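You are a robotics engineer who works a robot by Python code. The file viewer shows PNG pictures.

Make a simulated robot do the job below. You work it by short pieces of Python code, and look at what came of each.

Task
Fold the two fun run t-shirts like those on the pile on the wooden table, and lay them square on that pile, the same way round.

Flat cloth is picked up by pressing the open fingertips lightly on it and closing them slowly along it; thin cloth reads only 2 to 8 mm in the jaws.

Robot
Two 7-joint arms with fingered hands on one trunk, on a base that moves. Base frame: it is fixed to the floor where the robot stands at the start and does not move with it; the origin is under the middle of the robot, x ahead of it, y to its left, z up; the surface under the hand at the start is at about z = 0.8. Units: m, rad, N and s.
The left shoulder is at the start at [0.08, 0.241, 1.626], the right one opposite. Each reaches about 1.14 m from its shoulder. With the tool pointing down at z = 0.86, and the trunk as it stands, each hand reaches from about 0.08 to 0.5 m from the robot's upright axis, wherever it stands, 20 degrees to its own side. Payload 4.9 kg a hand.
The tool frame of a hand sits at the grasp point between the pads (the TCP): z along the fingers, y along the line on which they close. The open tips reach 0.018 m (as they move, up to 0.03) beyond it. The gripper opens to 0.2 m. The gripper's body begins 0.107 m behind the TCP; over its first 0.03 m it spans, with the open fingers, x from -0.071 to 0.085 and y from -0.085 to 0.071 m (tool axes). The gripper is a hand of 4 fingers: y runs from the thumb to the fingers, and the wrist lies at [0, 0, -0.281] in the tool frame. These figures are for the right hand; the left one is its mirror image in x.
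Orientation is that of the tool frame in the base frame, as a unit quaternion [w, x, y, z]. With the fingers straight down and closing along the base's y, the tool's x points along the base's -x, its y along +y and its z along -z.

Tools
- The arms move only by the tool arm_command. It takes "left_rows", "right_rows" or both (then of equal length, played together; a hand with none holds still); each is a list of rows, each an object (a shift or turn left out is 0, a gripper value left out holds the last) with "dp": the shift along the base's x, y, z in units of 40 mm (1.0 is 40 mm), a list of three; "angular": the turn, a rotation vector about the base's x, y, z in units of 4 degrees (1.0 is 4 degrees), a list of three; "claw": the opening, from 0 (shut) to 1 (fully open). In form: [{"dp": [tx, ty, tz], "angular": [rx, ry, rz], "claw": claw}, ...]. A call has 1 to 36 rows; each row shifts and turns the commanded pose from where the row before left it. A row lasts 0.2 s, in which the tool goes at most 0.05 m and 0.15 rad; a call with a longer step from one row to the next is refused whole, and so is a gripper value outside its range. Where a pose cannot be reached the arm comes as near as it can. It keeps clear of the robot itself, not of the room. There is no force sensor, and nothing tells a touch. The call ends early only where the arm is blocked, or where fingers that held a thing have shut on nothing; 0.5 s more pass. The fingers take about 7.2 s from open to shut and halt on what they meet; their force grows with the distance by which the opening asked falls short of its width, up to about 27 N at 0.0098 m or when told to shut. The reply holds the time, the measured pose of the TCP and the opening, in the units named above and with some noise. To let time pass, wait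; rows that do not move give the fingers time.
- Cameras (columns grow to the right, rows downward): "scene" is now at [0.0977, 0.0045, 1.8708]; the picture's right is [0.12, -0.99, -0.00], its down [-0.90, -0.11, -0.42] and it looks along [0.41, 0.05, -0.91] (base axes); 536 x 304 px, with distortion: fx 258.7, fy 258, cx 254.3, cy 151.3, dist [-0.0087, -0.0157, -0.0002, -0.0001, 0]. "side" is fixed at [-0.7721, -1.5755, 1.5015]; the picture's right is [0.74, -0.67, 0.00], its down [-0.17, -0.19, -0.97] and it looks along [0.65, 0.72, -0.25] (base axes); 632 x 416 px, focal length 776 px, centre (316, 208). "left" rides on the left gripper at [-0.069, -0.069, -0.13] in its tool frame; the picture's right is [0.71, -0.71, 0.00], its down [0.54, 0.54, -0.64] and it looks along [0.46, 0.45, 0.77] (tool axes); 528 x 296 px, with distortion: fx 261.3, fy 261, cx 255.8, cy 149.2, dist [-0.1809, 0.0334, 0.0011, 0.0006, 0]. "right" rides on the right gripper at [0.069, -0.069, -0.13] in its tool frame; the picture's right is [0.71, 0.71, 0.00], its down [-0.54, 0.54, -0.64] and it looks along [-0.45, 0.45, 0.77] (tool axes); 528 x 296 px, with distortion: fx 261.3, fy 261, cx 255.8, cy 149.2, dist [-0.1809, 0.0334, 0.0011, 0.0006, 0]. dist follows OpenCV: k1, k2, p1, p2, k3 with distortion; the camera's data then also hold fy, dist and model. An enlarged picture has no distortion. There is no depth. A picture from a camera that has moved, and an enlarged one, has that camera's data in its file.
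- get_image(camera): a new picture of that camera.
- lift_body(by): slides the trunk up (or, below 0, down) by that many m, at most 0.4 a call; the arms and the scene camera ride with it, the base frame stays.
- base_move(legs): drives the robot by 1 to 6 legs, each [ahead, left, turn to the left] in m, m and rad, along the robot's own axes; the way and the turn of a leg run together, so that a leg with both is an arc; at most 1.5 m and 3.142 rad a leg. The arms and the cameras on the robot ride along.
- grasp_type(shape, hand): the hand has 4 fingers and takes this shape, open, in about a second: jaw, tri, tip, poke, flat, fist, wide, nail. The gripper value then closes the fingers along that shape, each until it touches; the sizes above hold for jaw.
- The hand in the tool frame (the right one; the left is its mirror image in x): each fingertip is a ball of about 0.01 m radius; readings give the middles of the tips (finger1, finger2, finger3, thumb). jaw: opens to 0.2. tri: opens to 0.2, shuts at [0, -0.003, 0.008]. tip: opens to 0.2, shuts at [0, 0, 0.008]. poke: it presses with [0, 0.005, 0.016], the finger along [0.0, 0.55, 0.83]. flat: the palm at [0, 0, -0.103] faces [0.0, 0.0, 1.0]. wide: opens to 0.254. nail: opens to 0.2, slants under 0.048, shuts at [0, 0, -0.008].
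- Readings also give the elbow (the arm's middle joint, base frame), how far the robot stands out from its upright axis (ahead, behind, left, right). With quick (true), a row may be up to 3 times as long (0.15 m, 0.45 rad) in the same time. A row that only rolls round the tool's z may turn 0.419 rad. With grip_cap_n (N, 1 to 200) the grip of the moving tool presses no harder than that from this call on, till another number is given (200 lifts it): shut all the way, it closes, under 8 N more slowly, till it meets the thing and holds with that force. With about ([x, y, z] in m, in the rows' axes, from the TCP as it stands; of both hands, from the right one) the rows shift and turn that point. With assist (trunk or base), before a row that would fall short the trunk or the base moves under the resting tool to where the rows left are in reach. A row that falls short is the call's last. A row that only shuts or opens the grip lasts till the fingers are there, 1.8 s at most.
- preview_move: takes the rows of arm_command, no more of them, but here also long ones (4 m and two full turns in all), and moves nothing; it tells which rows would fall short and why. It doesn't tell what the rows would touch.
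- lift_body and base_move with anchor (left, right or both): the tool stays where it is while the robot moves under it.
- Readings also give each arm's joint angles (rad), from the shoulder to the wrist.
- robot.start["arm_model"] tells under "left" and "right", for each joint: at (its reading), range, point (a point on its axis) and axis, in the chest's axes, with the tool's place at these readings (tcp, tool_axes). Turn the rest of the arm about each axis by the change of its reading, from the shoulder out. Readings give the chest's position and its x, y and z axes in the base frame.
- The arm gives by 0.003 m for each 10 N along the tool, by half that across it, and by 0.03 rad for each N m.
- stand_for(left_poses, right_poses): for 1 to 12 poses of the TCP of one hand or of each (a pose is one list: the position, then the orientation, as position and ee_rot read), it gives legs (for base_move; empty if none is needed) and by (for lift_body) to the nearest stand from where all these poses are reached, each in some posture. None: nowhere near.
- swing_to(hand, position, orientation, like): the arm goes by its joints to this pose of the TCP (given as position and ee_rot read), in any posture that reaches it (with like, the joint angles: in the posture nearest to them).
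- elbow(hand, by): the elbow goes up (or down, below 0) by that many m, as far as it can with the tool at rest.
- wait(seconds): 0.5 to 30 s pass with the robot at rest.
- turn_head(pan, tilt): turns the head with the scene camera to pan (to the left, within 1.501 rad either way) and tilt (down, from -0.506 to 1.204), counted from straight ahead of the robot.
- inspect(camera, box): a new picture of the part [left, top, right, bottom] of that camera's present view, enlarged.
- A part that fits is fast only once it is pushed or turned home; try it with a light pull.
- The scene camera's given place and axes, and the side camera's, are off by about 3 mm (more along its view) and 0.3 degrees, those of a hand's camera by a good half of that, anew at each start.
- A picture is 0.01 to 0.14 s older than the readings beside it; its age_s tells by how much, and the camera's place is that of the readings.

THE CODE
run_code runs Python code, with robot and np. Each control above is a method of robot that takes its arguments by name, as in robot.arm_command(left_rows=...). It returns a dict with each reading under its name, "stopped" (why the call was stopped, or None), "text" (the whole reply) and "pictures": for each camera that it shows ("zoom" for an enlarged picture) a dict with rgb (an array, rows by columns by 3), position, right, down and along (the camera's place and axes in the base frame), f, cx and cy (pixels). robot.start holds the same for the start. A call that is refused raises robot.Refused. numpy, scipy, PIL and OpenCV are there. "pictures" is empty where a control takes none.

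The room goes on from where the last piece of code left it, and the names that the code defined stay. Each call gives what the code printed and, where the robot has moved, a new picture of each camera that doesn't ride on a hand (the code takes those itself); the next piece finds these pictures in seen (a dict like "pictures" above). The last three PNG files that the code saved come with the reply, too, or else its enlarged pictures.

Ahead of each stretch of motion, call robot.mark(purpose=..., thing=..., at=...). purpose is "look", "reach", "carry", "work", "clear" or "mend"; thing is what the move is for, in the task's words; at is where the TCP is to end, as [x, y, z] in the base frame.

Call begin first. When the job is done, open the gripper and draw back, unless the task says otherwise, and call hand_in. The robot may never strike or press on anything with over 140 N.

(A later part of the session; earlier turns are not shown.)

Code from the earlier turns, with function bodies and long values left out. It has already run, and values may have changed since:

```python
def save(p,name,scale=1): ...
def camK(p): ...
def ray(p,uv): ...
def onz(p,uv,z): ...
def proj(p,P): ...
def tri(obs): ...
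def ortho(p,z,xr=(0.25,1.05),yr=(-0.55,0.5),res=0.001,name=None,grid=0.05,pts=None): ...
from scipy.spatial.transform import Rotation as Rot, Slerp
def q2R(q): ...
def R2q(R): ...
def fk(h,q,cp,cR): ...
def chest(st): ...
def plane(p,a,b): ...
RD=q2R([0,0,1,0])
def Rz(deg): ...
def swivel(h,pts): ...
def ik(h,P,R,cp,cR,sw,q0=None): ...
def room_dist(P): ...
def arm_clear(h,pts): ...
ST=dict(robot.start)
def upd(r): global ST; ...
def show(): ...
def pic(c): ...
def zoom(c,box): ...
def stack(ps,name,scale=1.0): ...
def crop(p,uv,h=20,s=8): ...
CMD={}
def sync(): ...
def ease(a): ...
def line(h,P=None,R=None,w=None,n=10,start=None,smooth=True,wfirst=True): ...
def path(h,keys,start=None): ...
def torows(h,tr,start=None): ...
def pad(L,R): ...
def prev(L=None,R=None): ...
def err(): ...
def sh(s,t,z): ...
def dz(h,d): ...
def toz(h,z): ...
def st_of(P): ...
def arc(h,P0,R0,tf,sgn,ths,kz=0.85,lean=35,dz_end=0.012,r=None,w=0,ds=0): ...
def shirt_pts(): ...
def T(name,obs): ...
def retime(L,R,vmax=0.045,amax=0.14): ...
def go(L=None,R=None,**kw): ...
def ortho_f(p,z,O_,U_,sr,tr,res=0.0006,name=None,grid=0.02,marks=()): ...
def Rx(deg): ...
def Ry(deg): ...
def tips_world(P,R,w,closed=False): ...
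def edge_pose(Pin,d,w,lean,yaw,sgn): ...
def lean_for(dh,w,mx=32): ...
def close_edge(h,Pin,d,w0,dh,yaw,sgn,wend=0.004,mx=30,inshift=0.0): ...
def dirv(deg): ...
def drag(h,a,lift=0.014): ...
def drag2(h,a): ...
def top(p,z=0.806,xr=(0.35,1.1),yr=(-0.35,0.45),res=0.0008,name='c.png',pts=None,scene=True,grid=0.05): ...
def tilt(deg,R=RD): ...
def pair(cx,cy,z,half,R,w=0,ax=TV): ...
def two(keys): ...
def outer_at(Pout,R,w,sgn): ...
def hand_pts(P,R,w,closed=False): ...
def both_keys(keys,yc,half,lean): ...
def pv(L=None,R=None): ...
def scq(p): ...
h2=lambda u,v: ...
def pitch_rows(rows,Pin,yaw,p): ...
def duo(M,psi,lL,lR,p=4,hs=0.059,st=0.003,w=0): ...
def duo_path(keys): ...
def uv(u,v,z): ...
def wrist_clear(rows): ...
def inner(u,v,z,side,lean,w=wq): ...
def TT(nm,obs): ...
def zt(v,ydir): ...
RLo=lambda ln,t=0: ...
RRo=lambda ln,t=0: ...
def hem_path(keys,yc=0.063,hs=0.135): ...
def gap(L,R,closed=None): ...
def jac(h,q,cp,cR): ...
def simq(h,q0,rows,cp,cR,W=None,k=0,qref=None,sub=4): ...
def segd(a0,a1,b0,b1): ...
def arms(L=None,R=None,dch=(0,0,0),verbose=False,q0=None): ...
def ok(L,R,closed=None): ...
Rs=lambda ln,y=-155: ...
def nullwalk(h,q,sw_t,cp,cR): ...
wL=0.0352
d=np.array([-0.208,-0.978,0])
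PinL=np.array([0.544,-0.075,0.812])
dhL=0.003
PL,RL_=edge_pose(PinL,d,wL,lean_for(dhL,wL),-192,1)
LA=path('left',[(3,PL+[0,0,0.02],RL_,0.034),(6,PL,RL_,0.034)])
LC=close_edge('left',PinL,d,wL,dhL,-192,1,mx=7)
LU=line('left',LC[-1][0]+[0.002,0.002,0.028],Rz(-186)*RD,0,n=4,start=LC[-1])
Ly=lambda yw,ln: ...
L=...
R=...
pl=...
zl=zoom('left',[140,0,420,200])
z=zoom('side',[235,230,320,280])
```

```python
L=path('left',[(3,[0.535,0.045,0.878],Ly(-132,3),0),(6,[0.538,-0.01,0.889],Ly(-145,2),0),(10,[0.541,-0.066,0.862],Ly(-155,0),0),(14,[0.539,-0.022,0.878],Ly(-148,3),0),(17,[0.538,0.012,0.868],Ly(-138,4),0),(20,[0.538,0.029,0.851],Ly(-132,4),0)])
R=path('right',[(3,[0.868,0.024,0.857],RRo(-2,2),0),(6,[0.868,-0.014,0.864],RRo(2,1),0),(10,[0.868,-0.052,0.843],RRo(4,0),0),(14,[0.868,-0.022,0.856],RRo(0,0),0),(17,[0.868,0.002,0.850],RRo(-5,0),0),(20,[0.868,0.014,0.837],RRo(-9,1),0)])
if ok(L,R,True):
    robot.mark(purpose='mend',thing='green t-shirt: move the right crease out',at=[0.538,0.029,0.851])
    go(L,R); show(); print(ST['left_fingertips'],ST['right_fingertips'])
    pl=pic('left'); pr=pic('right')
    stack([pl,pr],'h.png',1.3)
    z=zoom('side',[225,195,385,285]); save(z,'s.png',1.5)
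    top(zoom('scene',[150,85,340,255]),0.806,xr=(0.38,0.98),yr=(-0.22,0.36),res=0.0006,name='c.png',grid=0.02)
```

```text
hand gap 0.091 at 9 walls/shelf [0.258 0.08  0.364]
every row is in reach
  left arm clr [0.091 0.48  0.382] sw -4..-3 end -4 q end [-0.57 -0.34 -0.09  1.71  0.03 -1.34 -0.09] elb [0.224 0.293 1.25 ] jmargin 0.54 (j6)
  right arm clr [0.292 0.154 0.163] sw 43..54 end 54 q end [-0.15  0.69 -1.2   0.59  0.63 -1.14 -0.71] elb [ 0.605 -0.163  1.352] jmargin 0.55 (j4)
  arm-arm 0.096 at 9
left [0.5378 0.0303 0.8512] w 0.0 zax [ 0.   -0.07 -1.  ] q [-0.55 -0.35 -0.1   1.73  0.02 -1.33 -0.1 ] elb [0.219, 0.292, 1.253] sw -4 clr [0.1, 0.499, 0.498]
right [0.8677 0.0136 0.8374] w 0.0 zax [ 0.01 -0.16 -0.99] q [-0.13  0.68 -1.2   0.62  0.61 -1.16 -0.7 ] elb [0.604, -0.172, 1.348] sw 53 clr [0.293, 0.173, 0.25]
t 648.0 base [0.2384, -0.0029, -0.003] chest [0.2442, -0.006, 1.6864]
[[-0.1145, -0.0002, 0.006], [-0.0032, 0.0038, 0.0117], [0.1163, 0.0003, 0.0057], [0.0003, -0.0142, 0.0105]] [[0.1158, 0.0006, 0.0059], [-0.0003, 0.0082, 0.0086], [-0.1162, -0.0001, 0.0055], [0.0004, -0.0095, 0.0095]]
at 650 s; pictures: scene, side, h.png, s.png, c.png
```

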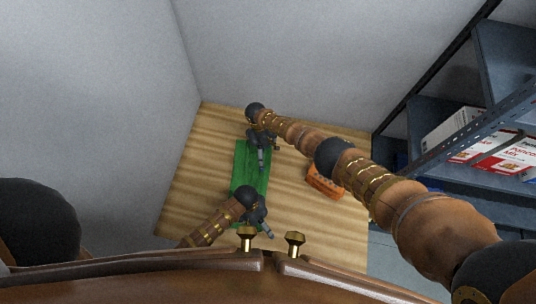

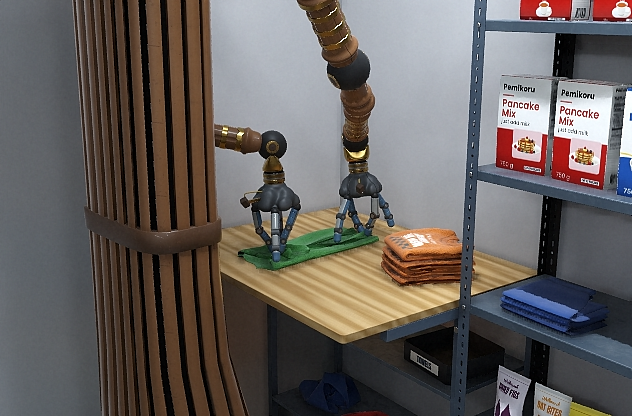

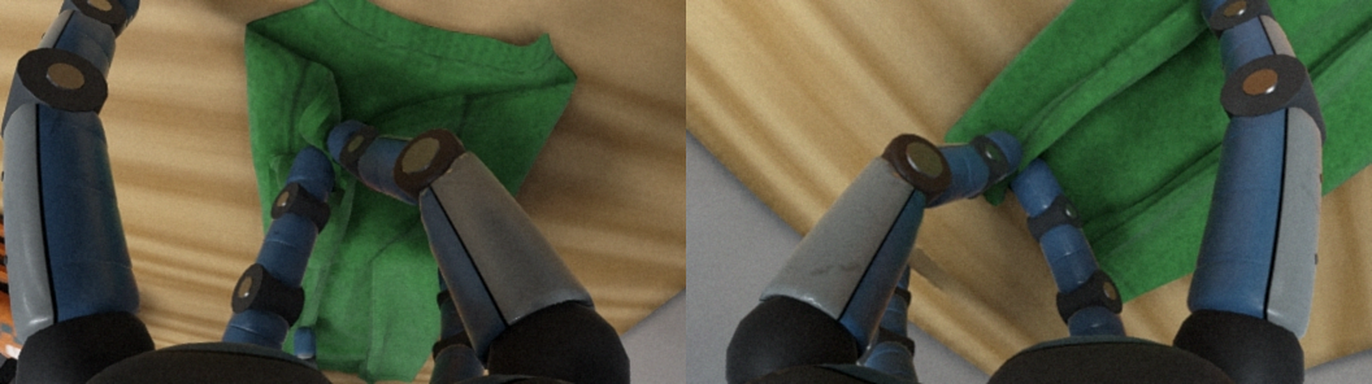

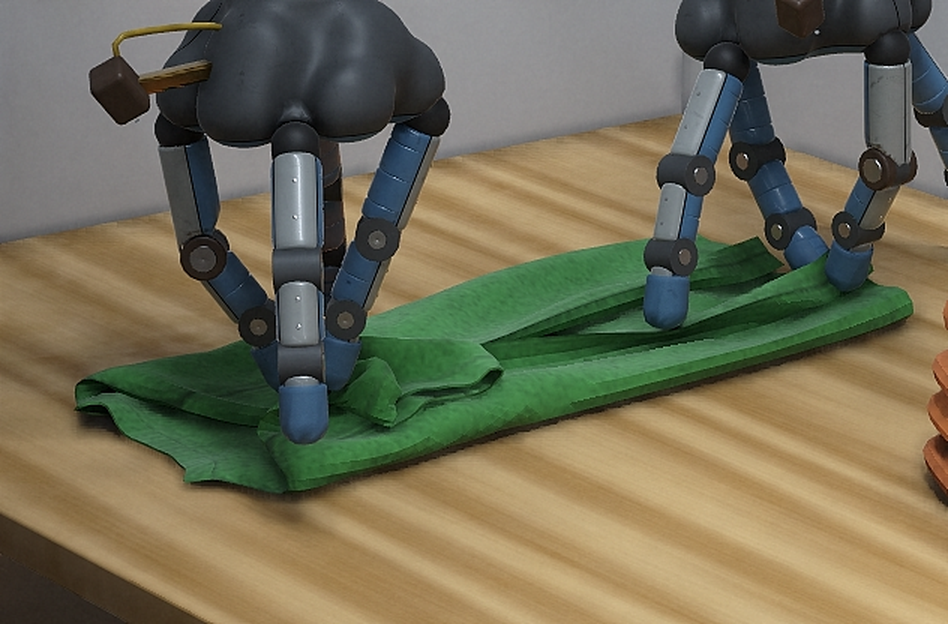

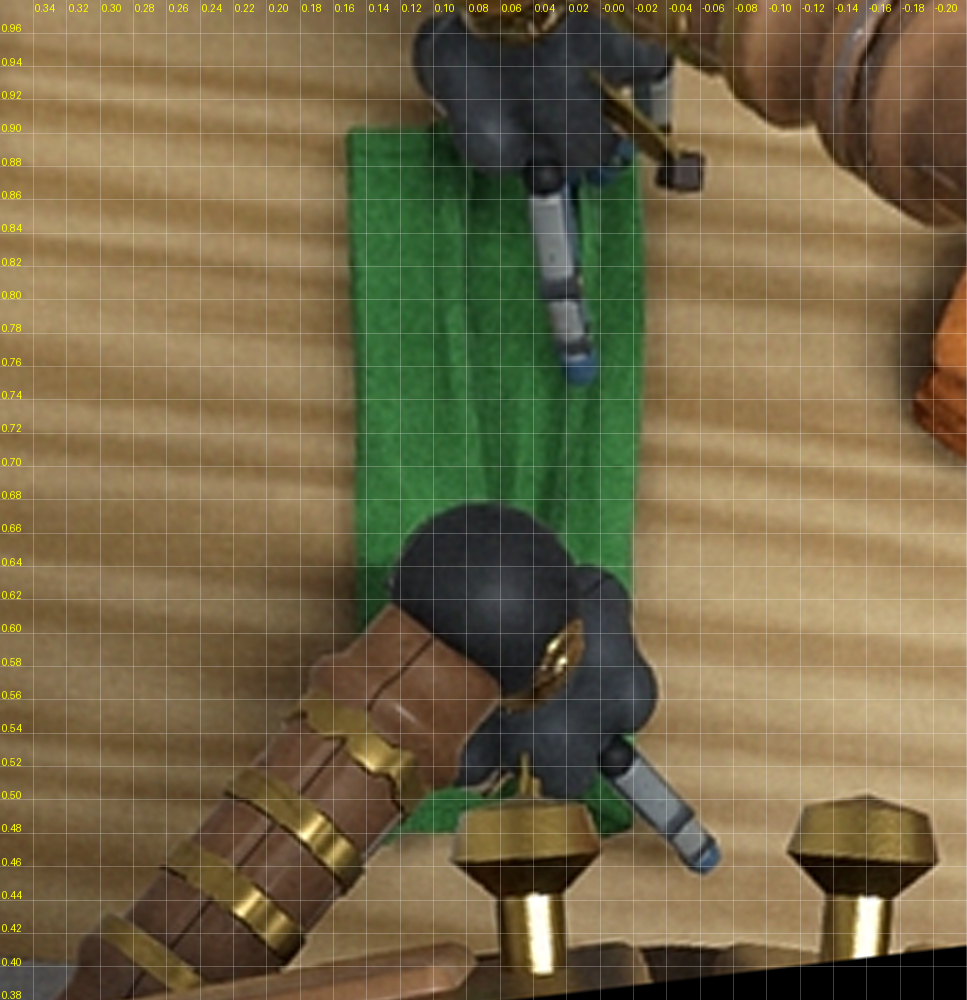

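```python
PL,RL_,_=CMD['left']; PR,RR_,_=CMD['right']
L=[[PL,RL_,0.024]]*5+path('left',[(5,[0.545,0.04,0.895],Ly(-145,4),0.024)],start=[PL,RL_,0.024])
R=[[PR,RR_,0.024]]*4+path('right',[(3,PR+[0,0.022,0.002],RR_,0.024),(6,PR+[0,0.02,0.05],RRo(2,0),0.024)],start=[PR,RR_,0.024])
if ok(L,R,False):
    robot.mark(purpose='clear',thing='green t-shirt: let go of the right flap',at=[0.545,0.04,0.895])
    go(L,R); show()
    pl=pic('left'); pr=pic('right')
    stack([pl,pr],'h.png',1.3)
    z=zoom('side',[235,215,385,285]); save(z,'s.png',1.7)
    top(pl,0.82,xr=(0.45,0.72),yr=(-0.06,0.18),res=0.0003,name='a.png',scene=False,grid=0.02)
```

```text
hand gap 0.084 at 9 walls/shelf [0.272 0.055 0.451]
every row is in reach
  left arm clr [0.091 0.487 0.493] sw -4..-2 end -2 q end [-0.6  -0.36 -0.04  1.84  0.04 -1.44 -0.33] elb [0.218 0.303 1.253] jmargin 0.57 (j6)
  right arm clr [0.272 0.162 0.191] sw 44..55 end 44 q end [ 0.11  0.61 -1.2   0.95  0.62 -1.23 -0.77] elb [ 0.588 -0.236  1.329] jmargin 0.46 (j4)
  arm-arm 0.108 at 6
left [0.5449 0.0414 0.8954] w 0.025 zax [ 0.   -0.08 -1.  ] q [-0.62 -0.38 -0.02  1.86  0.05 -1.43 -0.32] elb [0.216, 0.308, 1.255] sw -1 clr [0.084, 0.492, 0.509]
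right [0.8674 0.0337 0.8873] w 0.0253 zax [ 0.    0.03 -1.  ] q [ 0.13  0.61 -1.22  0.98  0.62 -1.24 -0.74] elb [0.588, -0.243, 1.326] sw 45 clr [0.326, 0.167, 0.187]
t 655.5 base [0.2383, -0.0029, -0.003] chest [0.244, -0.0059, 1.6858]
at 656 s; pictures: scene, side, h.png, s.png, a.png
```

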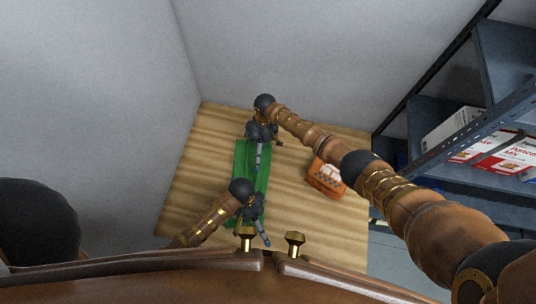

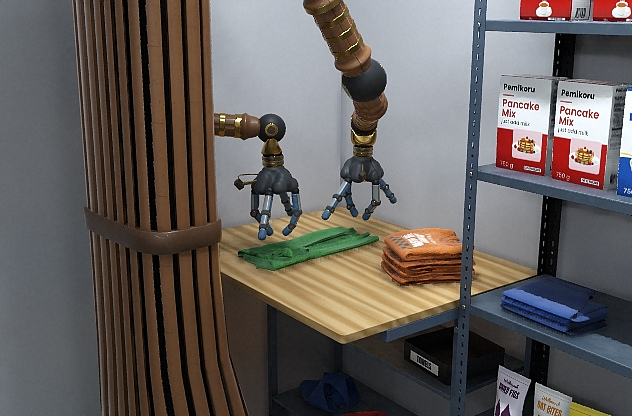

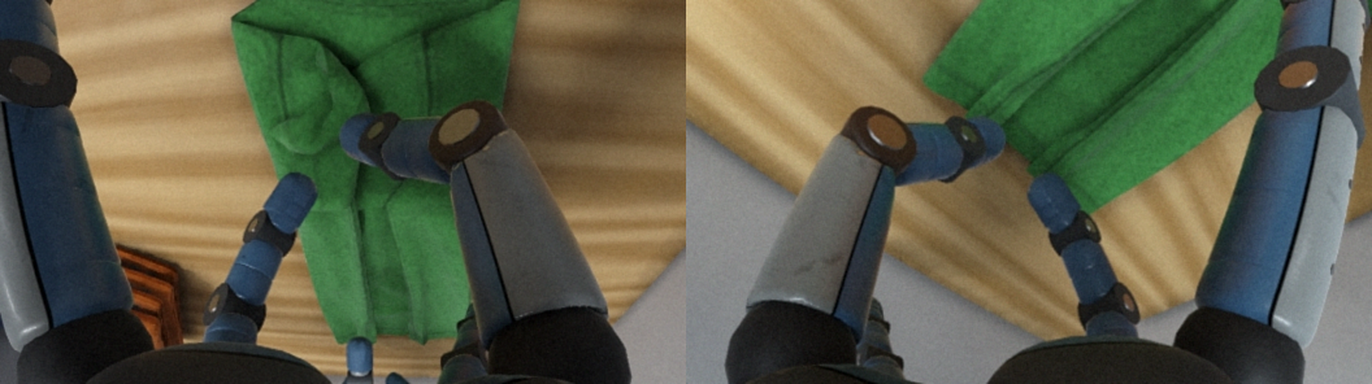

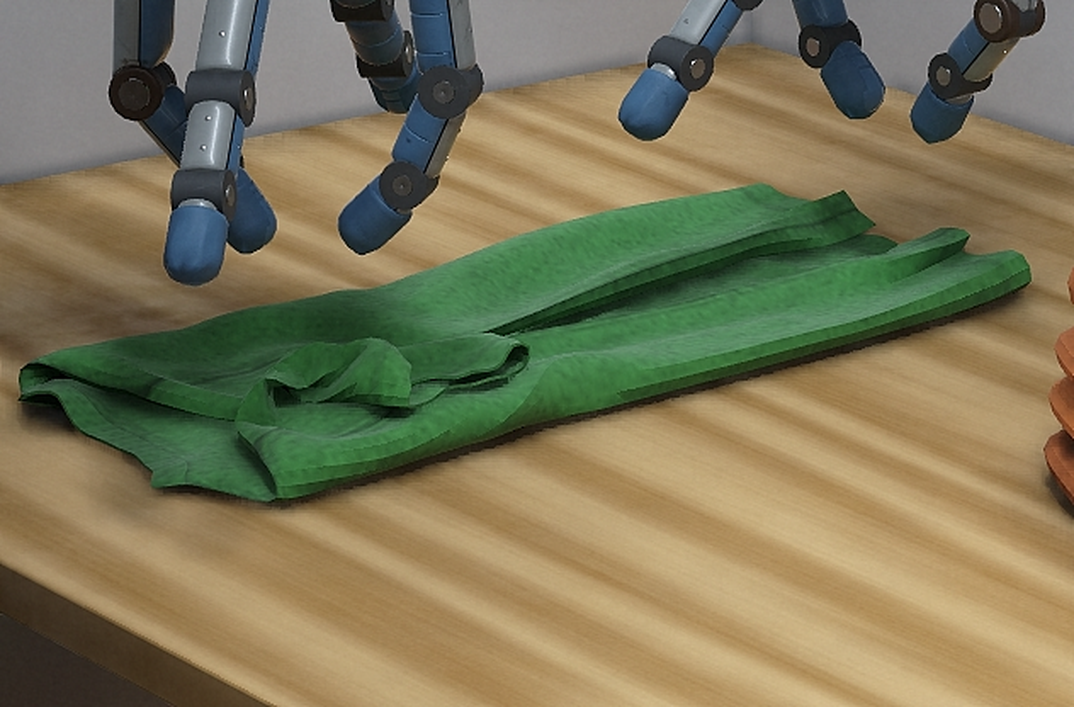

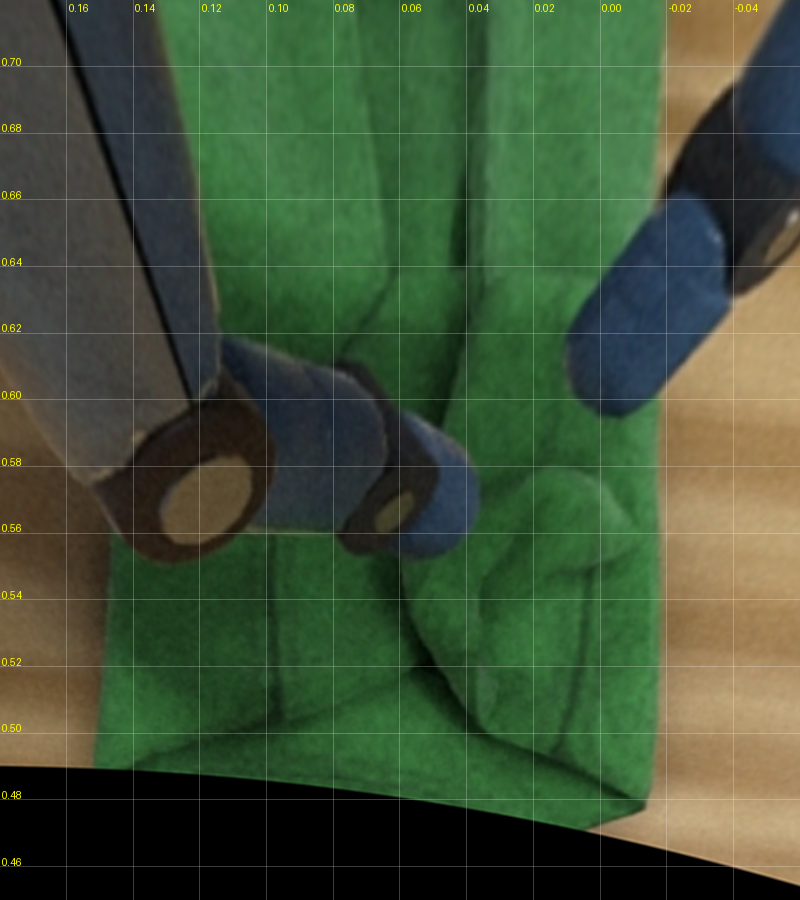

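```python
zl=zoom('left',[165,10,325,170]); save(zl,'h.png',2)
z=zoom('side',[258,248,318,278]); save(z,'s.png',1.7)
print(zl['rgb'].shape,z['rgb'].shape)
```

```text
(296, 528, 3) (416, 632, 3)
at 656 s; pictures: h.png, s.png
```

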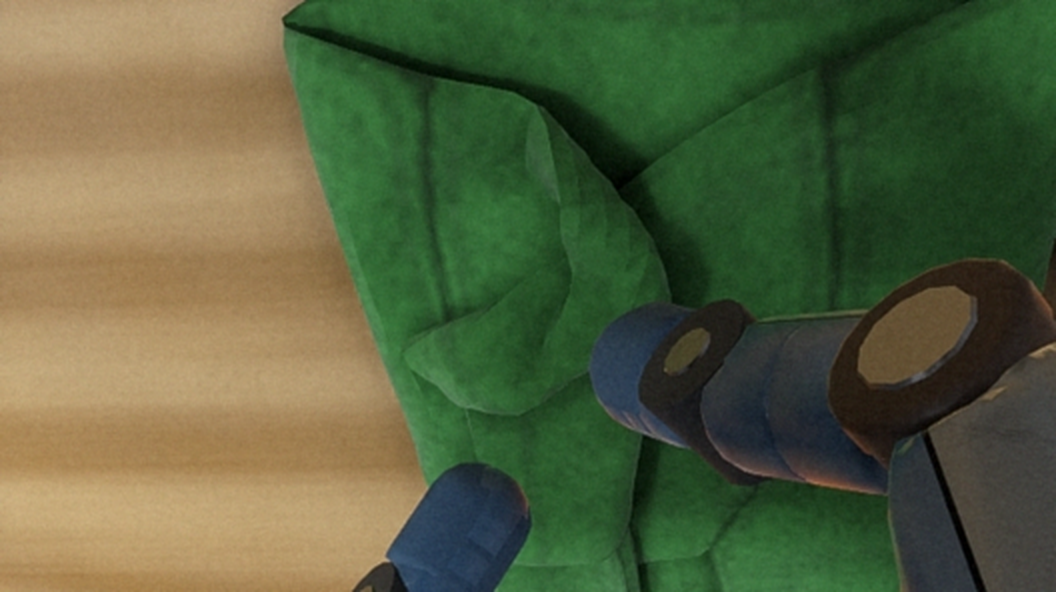

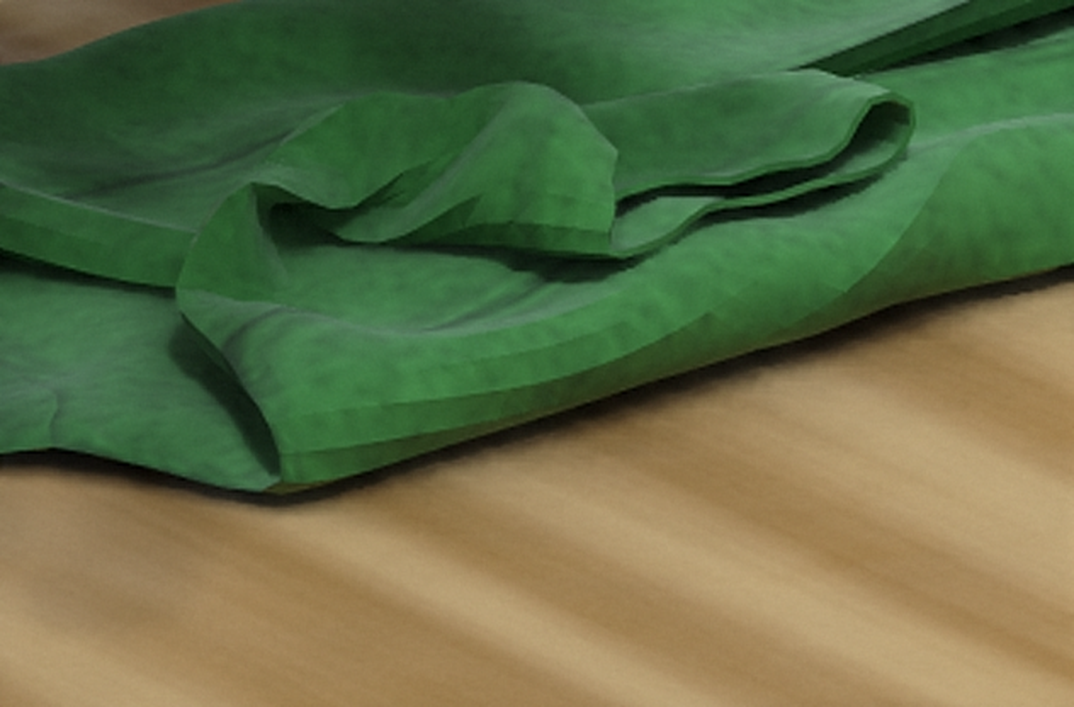

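```python
s=1.7
for nm,a,b in[('tip',(405,352),(612,240)),('tip2',(405,352),(615,150)),('apex',(510,412),(520,85)),('knee',(540,108),(255,185)),('edge',(520,285),(385,240))]:
    P,e=tri([(zl,(a[0]/2,a[1]/2)),(z,(b[0]/s,b[1]/s))]); print(nm,P.round(4),np.round(e,4))
top(pr,0.812,xr=(0.74,0.94),yr=(-0.06,0.18),res=0.0003,name='a.png',scene=False,grid=0.02)
z2=zoom('side',[325,218,385,256]); save(z2,'s.png',1.5)
```

```text
tip [ 0.5539 -0.0078  0.8288] [0.001 0.001]
tip2 [ 0.5519 -0.0057  0.8408] [0.0052 0.0052]
apex [0.5615 0.0208 0.8468] [0.0009 0.0009]
knee [0.507  0.0341 0.8354] [0.009 0.009]
edge [0.539  0.0258 0.8254] [0.0017 0.0017]
at 656 s; pictures: a.png, s.png
```

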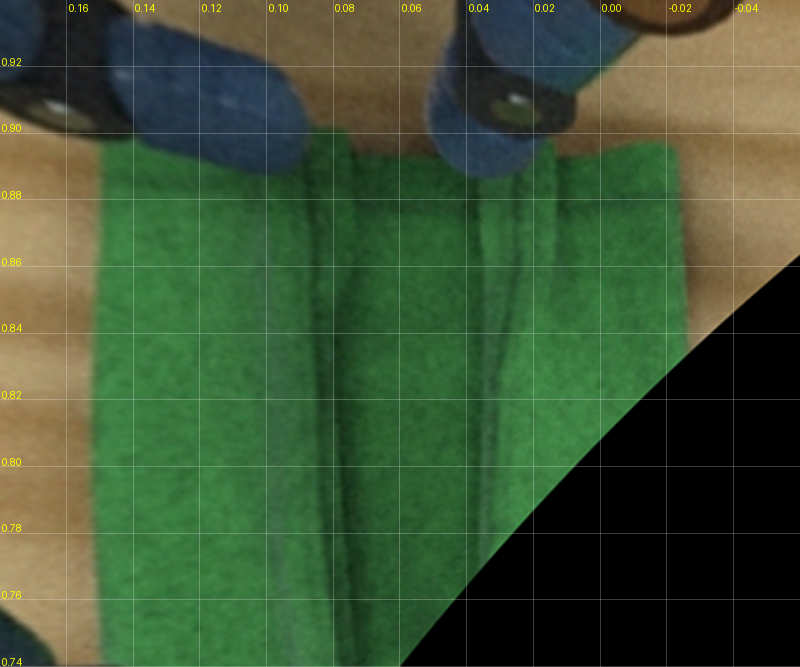

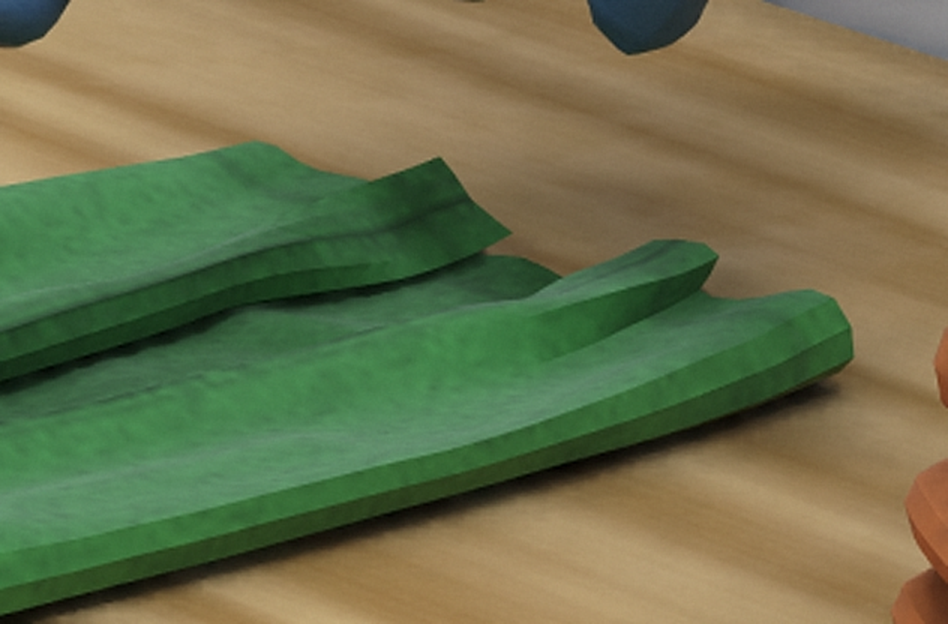

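```python
wL=0.034
Rp=Rz(-92)*RD*Rx(-3); PL=np.array([0.560,0.006,0.836]); print(tips_world(PL,Rp,wL).round(4))
LA=path('left',[(6,PL+[0,0,0.04],Rp,wL),(10,PL,Rp,wL)])
LC=[[PL,Rp,0]]*11
LU=line('left',PL+[-0.002,0.012,0.026],Rp,0,n=4,start=LC[-1])
Rb=RRo(-10,0)
for r_ in [[np.array([0.874,-0.02,0.836]),Rb,0.024]]: print(tips_world(*r_).round(4))
R=path('right',[(4,[0.874,-0.018,0.868],Rb,0.024),(8,[0.874,-0.02,0.8365],Rb,0.024),(12,[0.874,0.012,0.8345],Rb,0.024),(15,[0.874,0.038,0.834],Rb,0.024),(20,[0.866,0.03,0.89],RRo(2,0),0.024)])
L=LA+LC+LU
if ok(L,R,False):
    robot.mark(purpose='work',thing='green t-shirt: lay the right sleeve out straight',at=[0.55,0.108,0.85])
    go(L,R); print(ST['left_fingertips'])
    pl=pic('left'); pr=pic('right')
    stack([pl,pr],'h.png',1.3)
    z=zoom('side',[235,215,385,285]); save(z,'s.png',1.7)
```

```text
[[ 0.5644  0.1519  0.849 ]
 [ 0.5542 -0.1399  0.849 ]
 [ 0.5874  0.005   0.8294]
 [ 0.5335  0.0069  0.8266]]
[[ 7.280e-01 -1.770e-02  8.488e-01]
 [ 1.020e+00 -1.770e-02  8.488e-01]
 [ 8.740e-01  3.000e-04  8.243e-01]
 [ 8.740e-01 -4.310e-02  8.319e-01]]
hand gap 0.093 at 19 walls/shelf [0.253 0.046 0.347]
every row is in reach
  left arm clr [0.09  0.482 0.451] sw -8..-2 end -8 q end [-0.45 -0.3  -0.22  1.71 -0.1  -1.37  0.64] elb [0.23  0.269 1.246] jmargin 0.57 (j6)
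  right arm clr [0.264 0.157 0.189] sw -132..64 end -132 q end [-0.69  1.07 -0.7  -0.59  1.15 -0.69 -1.52] elb [0.616 0.035 1.501] jmargin -0.63 (j4)
  arm-arm 0.107 at 5
[[-0.1155, -0.0004, 0.0054], [0.0013, 0.0069, 0.0122], [0.124, 0.0, 0.0034], [-0.0002, -0.01, 0.0116]]
at 663 s; pictures: scene, side, h.png, s.png
```

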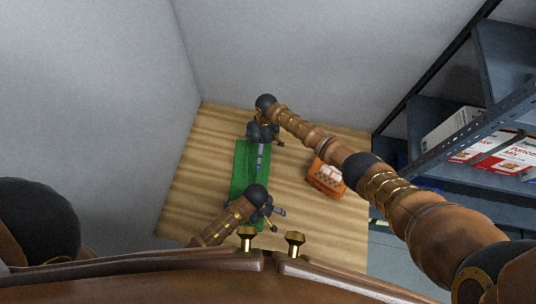

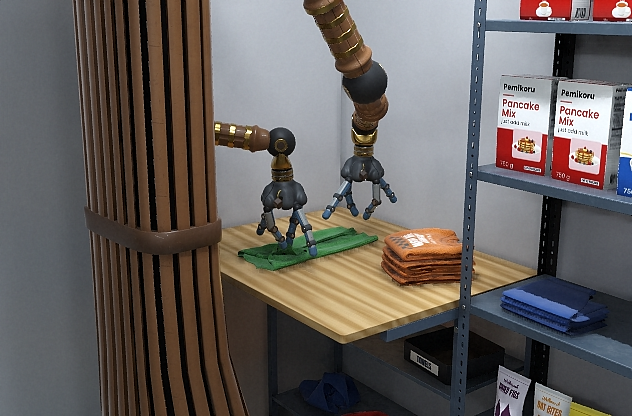

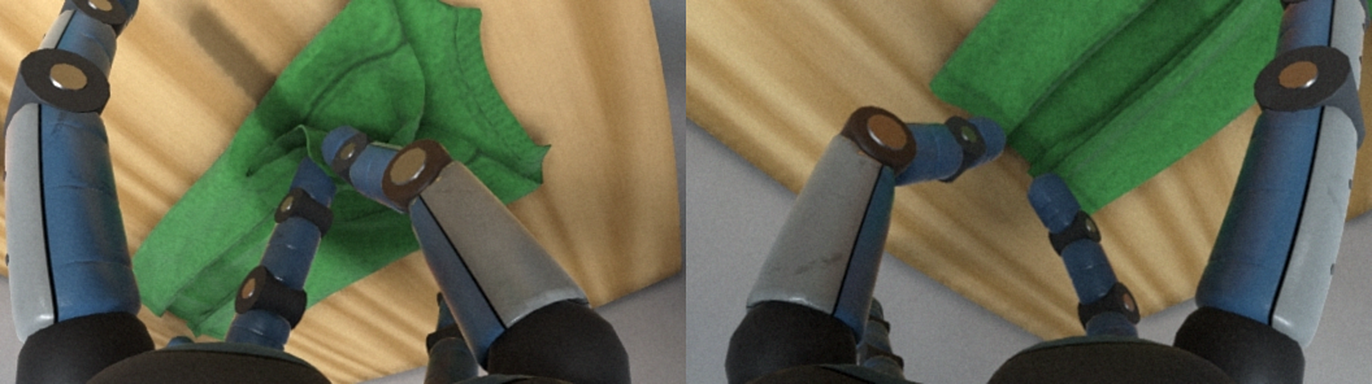

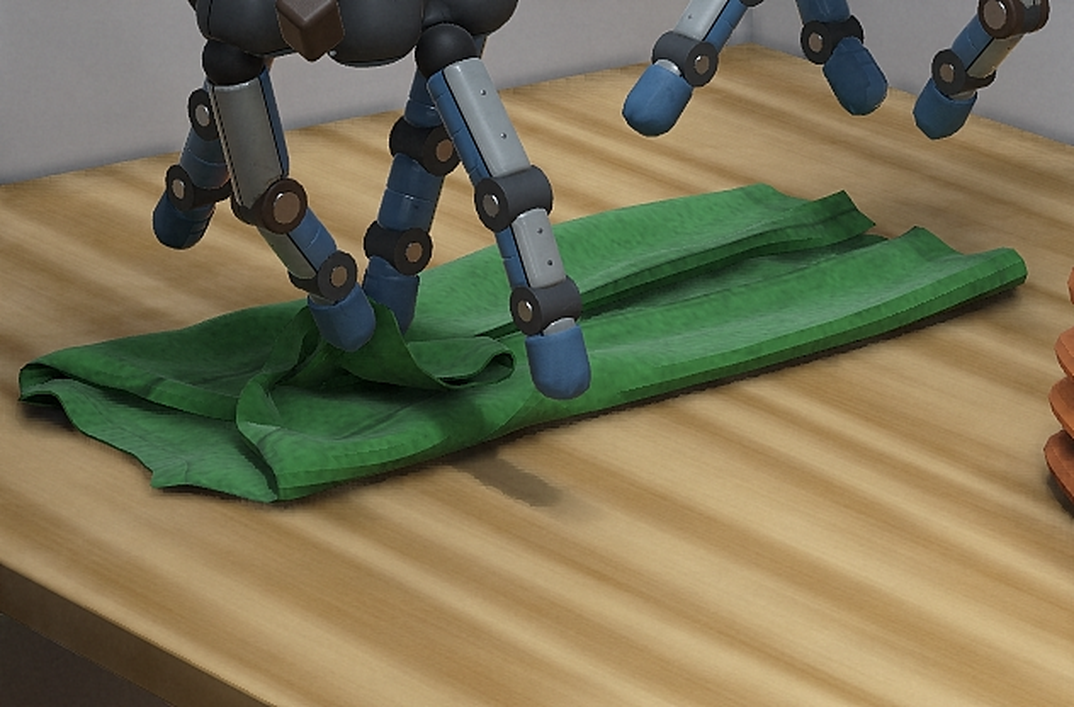

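```python
L=path('left',[(3,[0.556,0.05,0.877],Ly(-97,2),0),(6,[0.554,0.082,0.868],Ly(-104,5),0),(9,[0.553,0.099,0.852],Ly(-110,6),0)])
if ok(L,None,None):
    go(L,None); print(ST['left_fingertips']); show()
    pl=pic('left'); save(pl,'h.png',2)
    z=zoom('side',[225,215,375,285]); save(z,'s.png',1.7)
    top(zoom('scene',[150,85,340,255]),0.806,xr=(0.42,0.94),yr=(-0.1,0.24),res=0.0006,name='c.png',grid=0.02)
```

```text
hand gap 0.098 at 0 walls/shelf [0.209 0.058 0.394]
every row is in reach
  left arm clr [0.1   0.476 0.47 ] sw -8..0 end 0 q end [-0.44 -0.4   0.01  1.76  0.1  -1.32  0.07] elb [0.195 0.296 1.258] jmargin 0.58 (j6)
  right arm clr [0.331 0.164 0.185] sw 45..45 end 45 q end [ 0.13  0.6  -1.22  0.98  0.62 -1.24 -0.76] elb [ 0.586 -0.243  1.327] jmargin 0.77 (j6)
  arm-arm 0.130 at 0
[[-0.1155, -0.0004, 0.0054], [0.009, 0.005, 0.0091], [0.1264, 0.0005, 0.0019], [-0.0002, -0.0077, 0.0097]]
left [0.5529 0.0994 0.8525] w 0.0 zax [ 0.   -0.11 -0.99] q [-0.44 -0.42  0.01  1.78  0.1  -1.31  0.06] elb [0.191, 0.296, 1.26] sw 0 clr [0.098, 0.49, 0.571]
right [0.8652 0.0293 0.8903] w 0.0253 zax [-0.    0.04 -1.  ] q [ 0.15  0.59 -1.23  1.01  0.61 -1.25 -0.76] elb [0.583, -0.25, 1.323] sw 44 clr [0.331, 0.169, 0.182]
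t 667.6 base [0.2384, -0.0029, -0.003] chest [0.2442, -0.006, 1.6858]
at 669 s; pictures: scene, side, h.png, s.png, c.png
```

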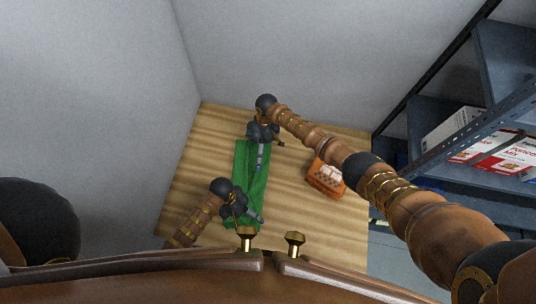

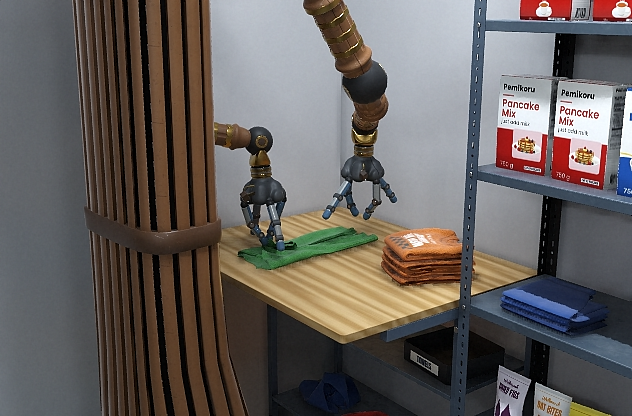

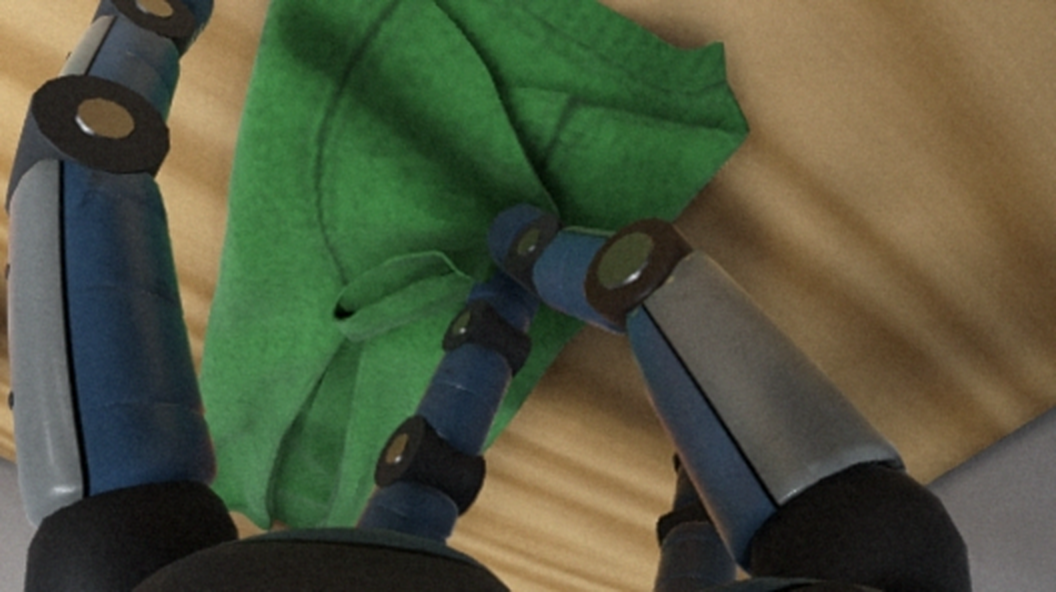

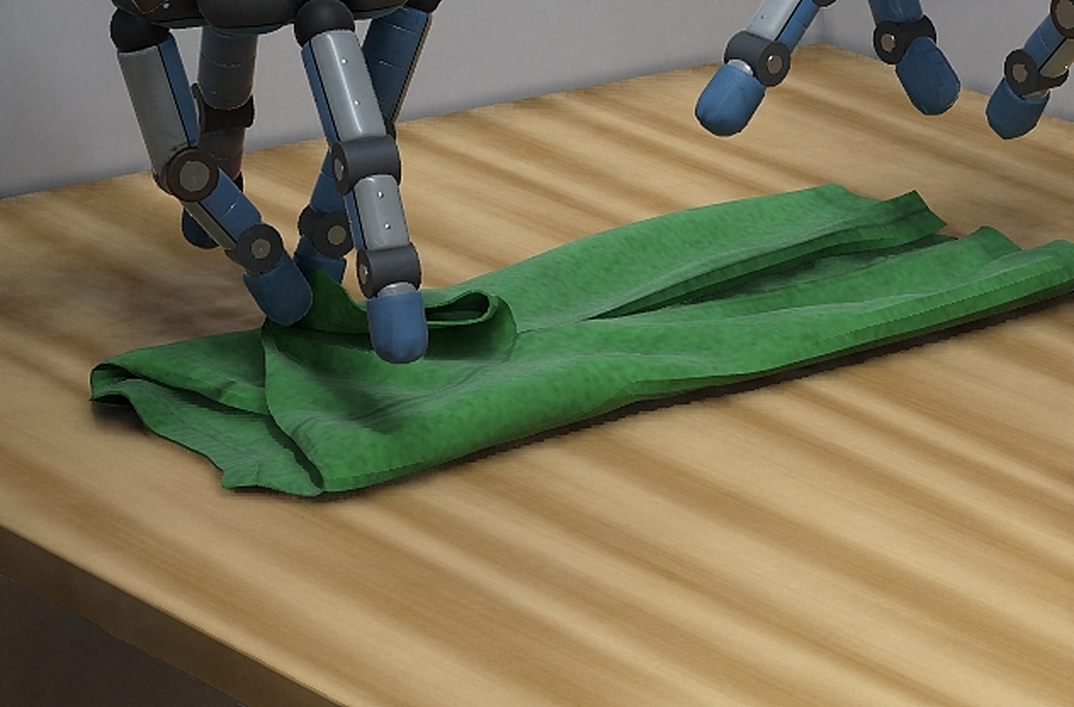

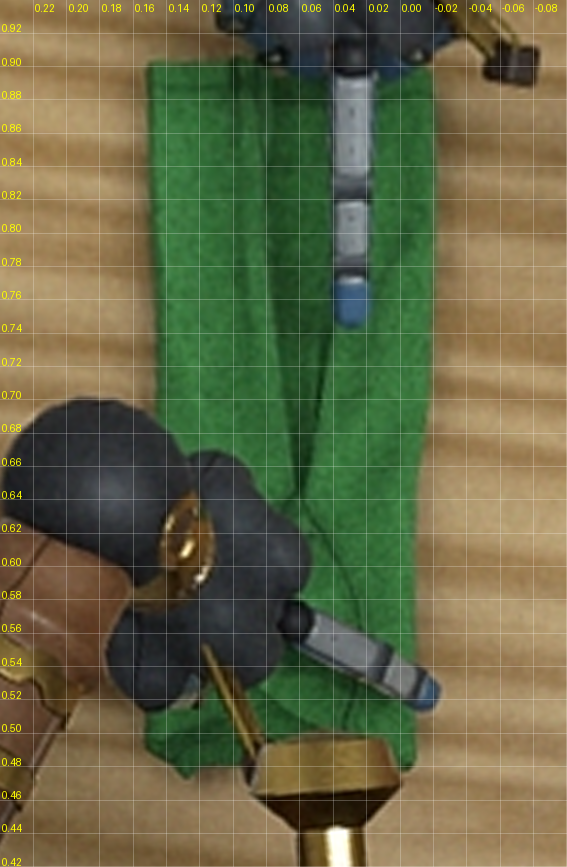

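```python
PL,RL_,_=CMD['left']
L=line('left',PL+[0,-0.002,-0.005],RL_,0.03,n=5)
L+=path('left',[(3,PL+[0.004,0.018,0.008],RL_,0.03),(9,[0.575,0.085,0.90],Ly(-165,6),0.03)],start=L[-1])
if ok(L,None,False):
    robot.mark(purpose='clear',thing='green t-shirt: let go of the right sleeve',at=[0.575,0.085,0.90])
    go(L,None); show()
    pl=pic('left'); save(pl,'h.png',2)
    z=zoom('side',[230,215,385,285]); save(z,'s.png',1.7)
    top(pl,0.825,xr=(0.45,0.72),yr=(-0.06,0.18),res=0.0003,name='a.png',scene=False,grid=0.02)
```

```text
hand gap 0.071 at 13 walls/shelf [0.159 0.058 0.45 ]
every row is in reach
  left arm clr [0.068 0.462 0.55 ] sw 0..7 end 7 q end [-0.71 -0.38  0.17  1.86  0.15 -1.43 -0.77] elb [0.226 0.325 1.255] jmargin 0.57 (j6)
  right arm clr [0.331 0.164 0.185] sw 45..45 end 45 q end [ 0.13  0.6  -1.22  0.98  0.62 -1.24 -0.76] elb [ 0.586 -0.243  1.327] jmargin 0.77 (j6)
  arm-arm 0.152 at 13
left [0.5742 0.0856 0.9003] w 0.0307 zax [ 0.   -0.11 -0.99] q [-0.72 -0.4   0.17  1.87  0.16 -1.42 -0.77] elb [0.224, 0.329, 1.258] sw 8 clr [0.062, 0.468, 0.554]
right [0.8653 0.0289 0.8904] w 0.0253 zax [-0.    0.04 -1.  ] q [ 0.15  0.59 -1.23  1.01  0.61 -1.25 -0.76] elb [0.583, -0.25, 1.323] sw 44 clr [0.331, 0.169, 0.183]
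t 676.4 base [0.2384, -0.0029, -0.003] chest [0.2443, -0.0059, 1.6864]
at 676 s; pictures: scene, side, h.png, s.png, a.png
```

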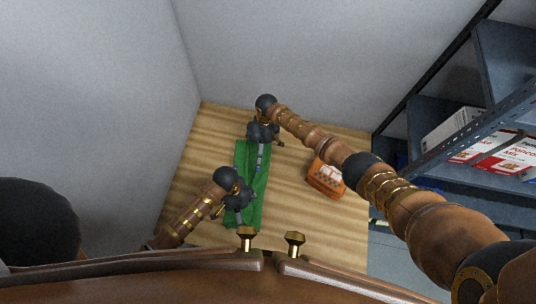

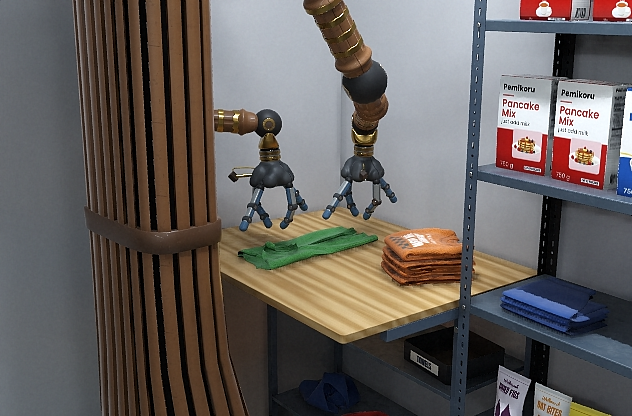

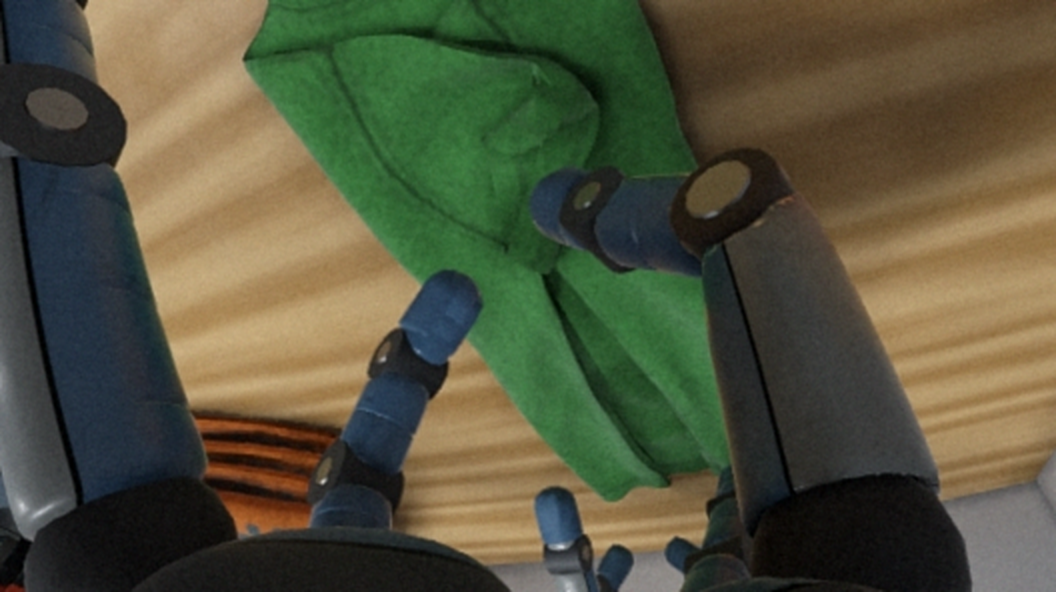

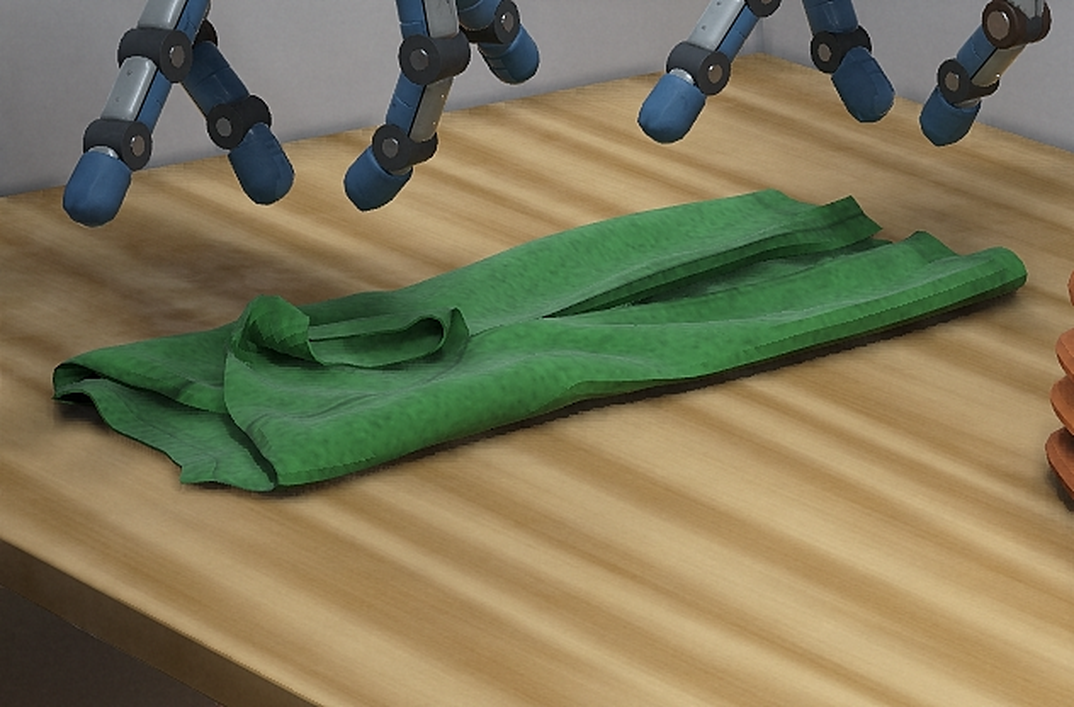

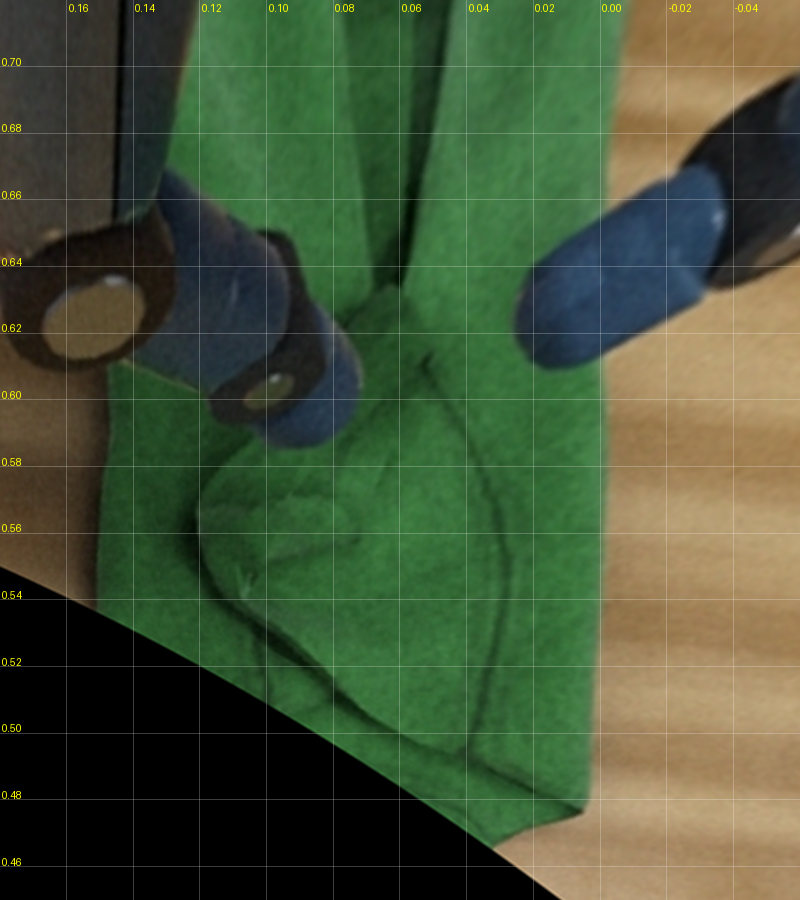

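```python
def two_tips(Pf,Pt):
    """pose and opening for given centres of finger and thumb tips, spare fingers level"""
    Pf=np.array(Pf,float);Pt=np.array(Pt,float); y=Pf-Pt; D=np.linalg.norm(y); y/=D
    x=np.cross(y,[0,0,-1.]); x/=np.linalg.norm(x); z=np.cross(x,y)
    Rr=Rot.from_matrix(np.c_[x,y,z]); return [(Pf+Pt)/2-0.008*z,Rr,D-0.02]
dv=np.array([0.43,0.903,0]); A0=np.array([0.536,0.012,0.8158])
def st(D,back=0):
    zt=np.interp(D,[0.05,0.11,0.128],[0.8255,0.8255,0.817]); dz=zt-A0[2]
    return two_tips(A0-dv*back,A0+dv*np.sqrt(D*D-dz*dz)+[0,0,dz])
s0=st(0.0505); print(tips_world(*s0).round(4))
L=path('left',[(5,s0[0]+[0,0,0.035],s0[1],0.0307),(9,s0[0],s0[1],0.0307)])
D=0.0505; rows=[]
while D<0.1285: D+=0.0055; rows.append(st(D))
for k in(1,2,3): rows.append(st(D+0.00275*k,0.00275*k))
wE=rows[-1][2]; print(wE,tips_world(*rows[-1]).round(4))
L+=[[p,r,wE] for p,r,_ in rows]; L+=[L[-1]]
R=path('right',[(6,[0.83,-0.06,0.94],RRo(8,0),0.038),(16,[0.74,-0.15,0.96],RRo(14,0),0.038)])
Lg=L[:9]+rows
gap(Lg,R,False)
if ok(L,R,False):
    robot.mark(purpose='work',thing='green t-shirt: roll the right sleeve end out flat',at=list(np.round(L[-1][0],3)))
    go(L,R); show()
    pl=pic('left'); save(pl,'h.png',2)
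    z=zoom('side',[230,215,385,285]); save(z,'s.png',1.7)
    top(pl,0.82,xr=(0.45,0.72),yr=(-0.06,0.18),res=0.0003,name='a.png',scene=False,grid=0.02)
```

```text
[[ 0.6767 -0.032   0.8413]
 [ 0.4131  0.0935  0.8413]
 [ 0.536   0.012   0.8158]
 [ 0.5573  0.0568  0.8255]]
0.12952281313762265 [[0.6963 0.0091 0.8374]
 [0.4327 0.1347 0.8374]
 [0.5325 0.0046 0.8158]
 [0.5967 0.1395 0.817 ]]
hand gap 0.027 at 3 walls/shelf [0.263 0.059 0.238]
hand gap 0.027 at 3 walls/shelf [0.263 0.059 0.238]
every row is in reach
  left arm clr [0.066 0.464 0.436] sw 2..8 end 8 q end [-0.91 -0.31  0.2   1.62  0.06 -1.32 -1.31] elb [0.265 0.32  1.248] jmargin 0.50 (j6)
  right arm clr [0.338 0.165 0.156] sw 19..44 end 25 q end [ 1.58  0.32 -1.96  1.73  0.52 -1.51 -1.17] elb [ 0.355 -0.371  1.258] jmargin 0.29 (j1)
  arm-arm 0.141 at 3
left [0.5644 0.072  0.8242] w 0.1302 zax [ 0.    0.01 -1.  ] q [-0.93 -0.32  0.21  1.63  0.06 -1.32 -1.31] elb [0.265, 0.322, 1.249] sw 9 clr [0.066, 0.473, 0.51]
right [ 0.7393 -0.1504  0.96  ] w 0.039 zax [-0.    0.24 -0.97] q [ 1.57  0.34 -1.98  1.74  0.54 -1.5  -1.14] elb [0.357, -0.383, 1.26] sw 27 clr [0.579, 0.274, 0.161]
t 683.2 base [0.2384, -0.0029, -0.003] chest [0.2429, -0.0075, 1.6862]
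at 683 s; pictures: scene, side, h.png, s.png, a.png
```

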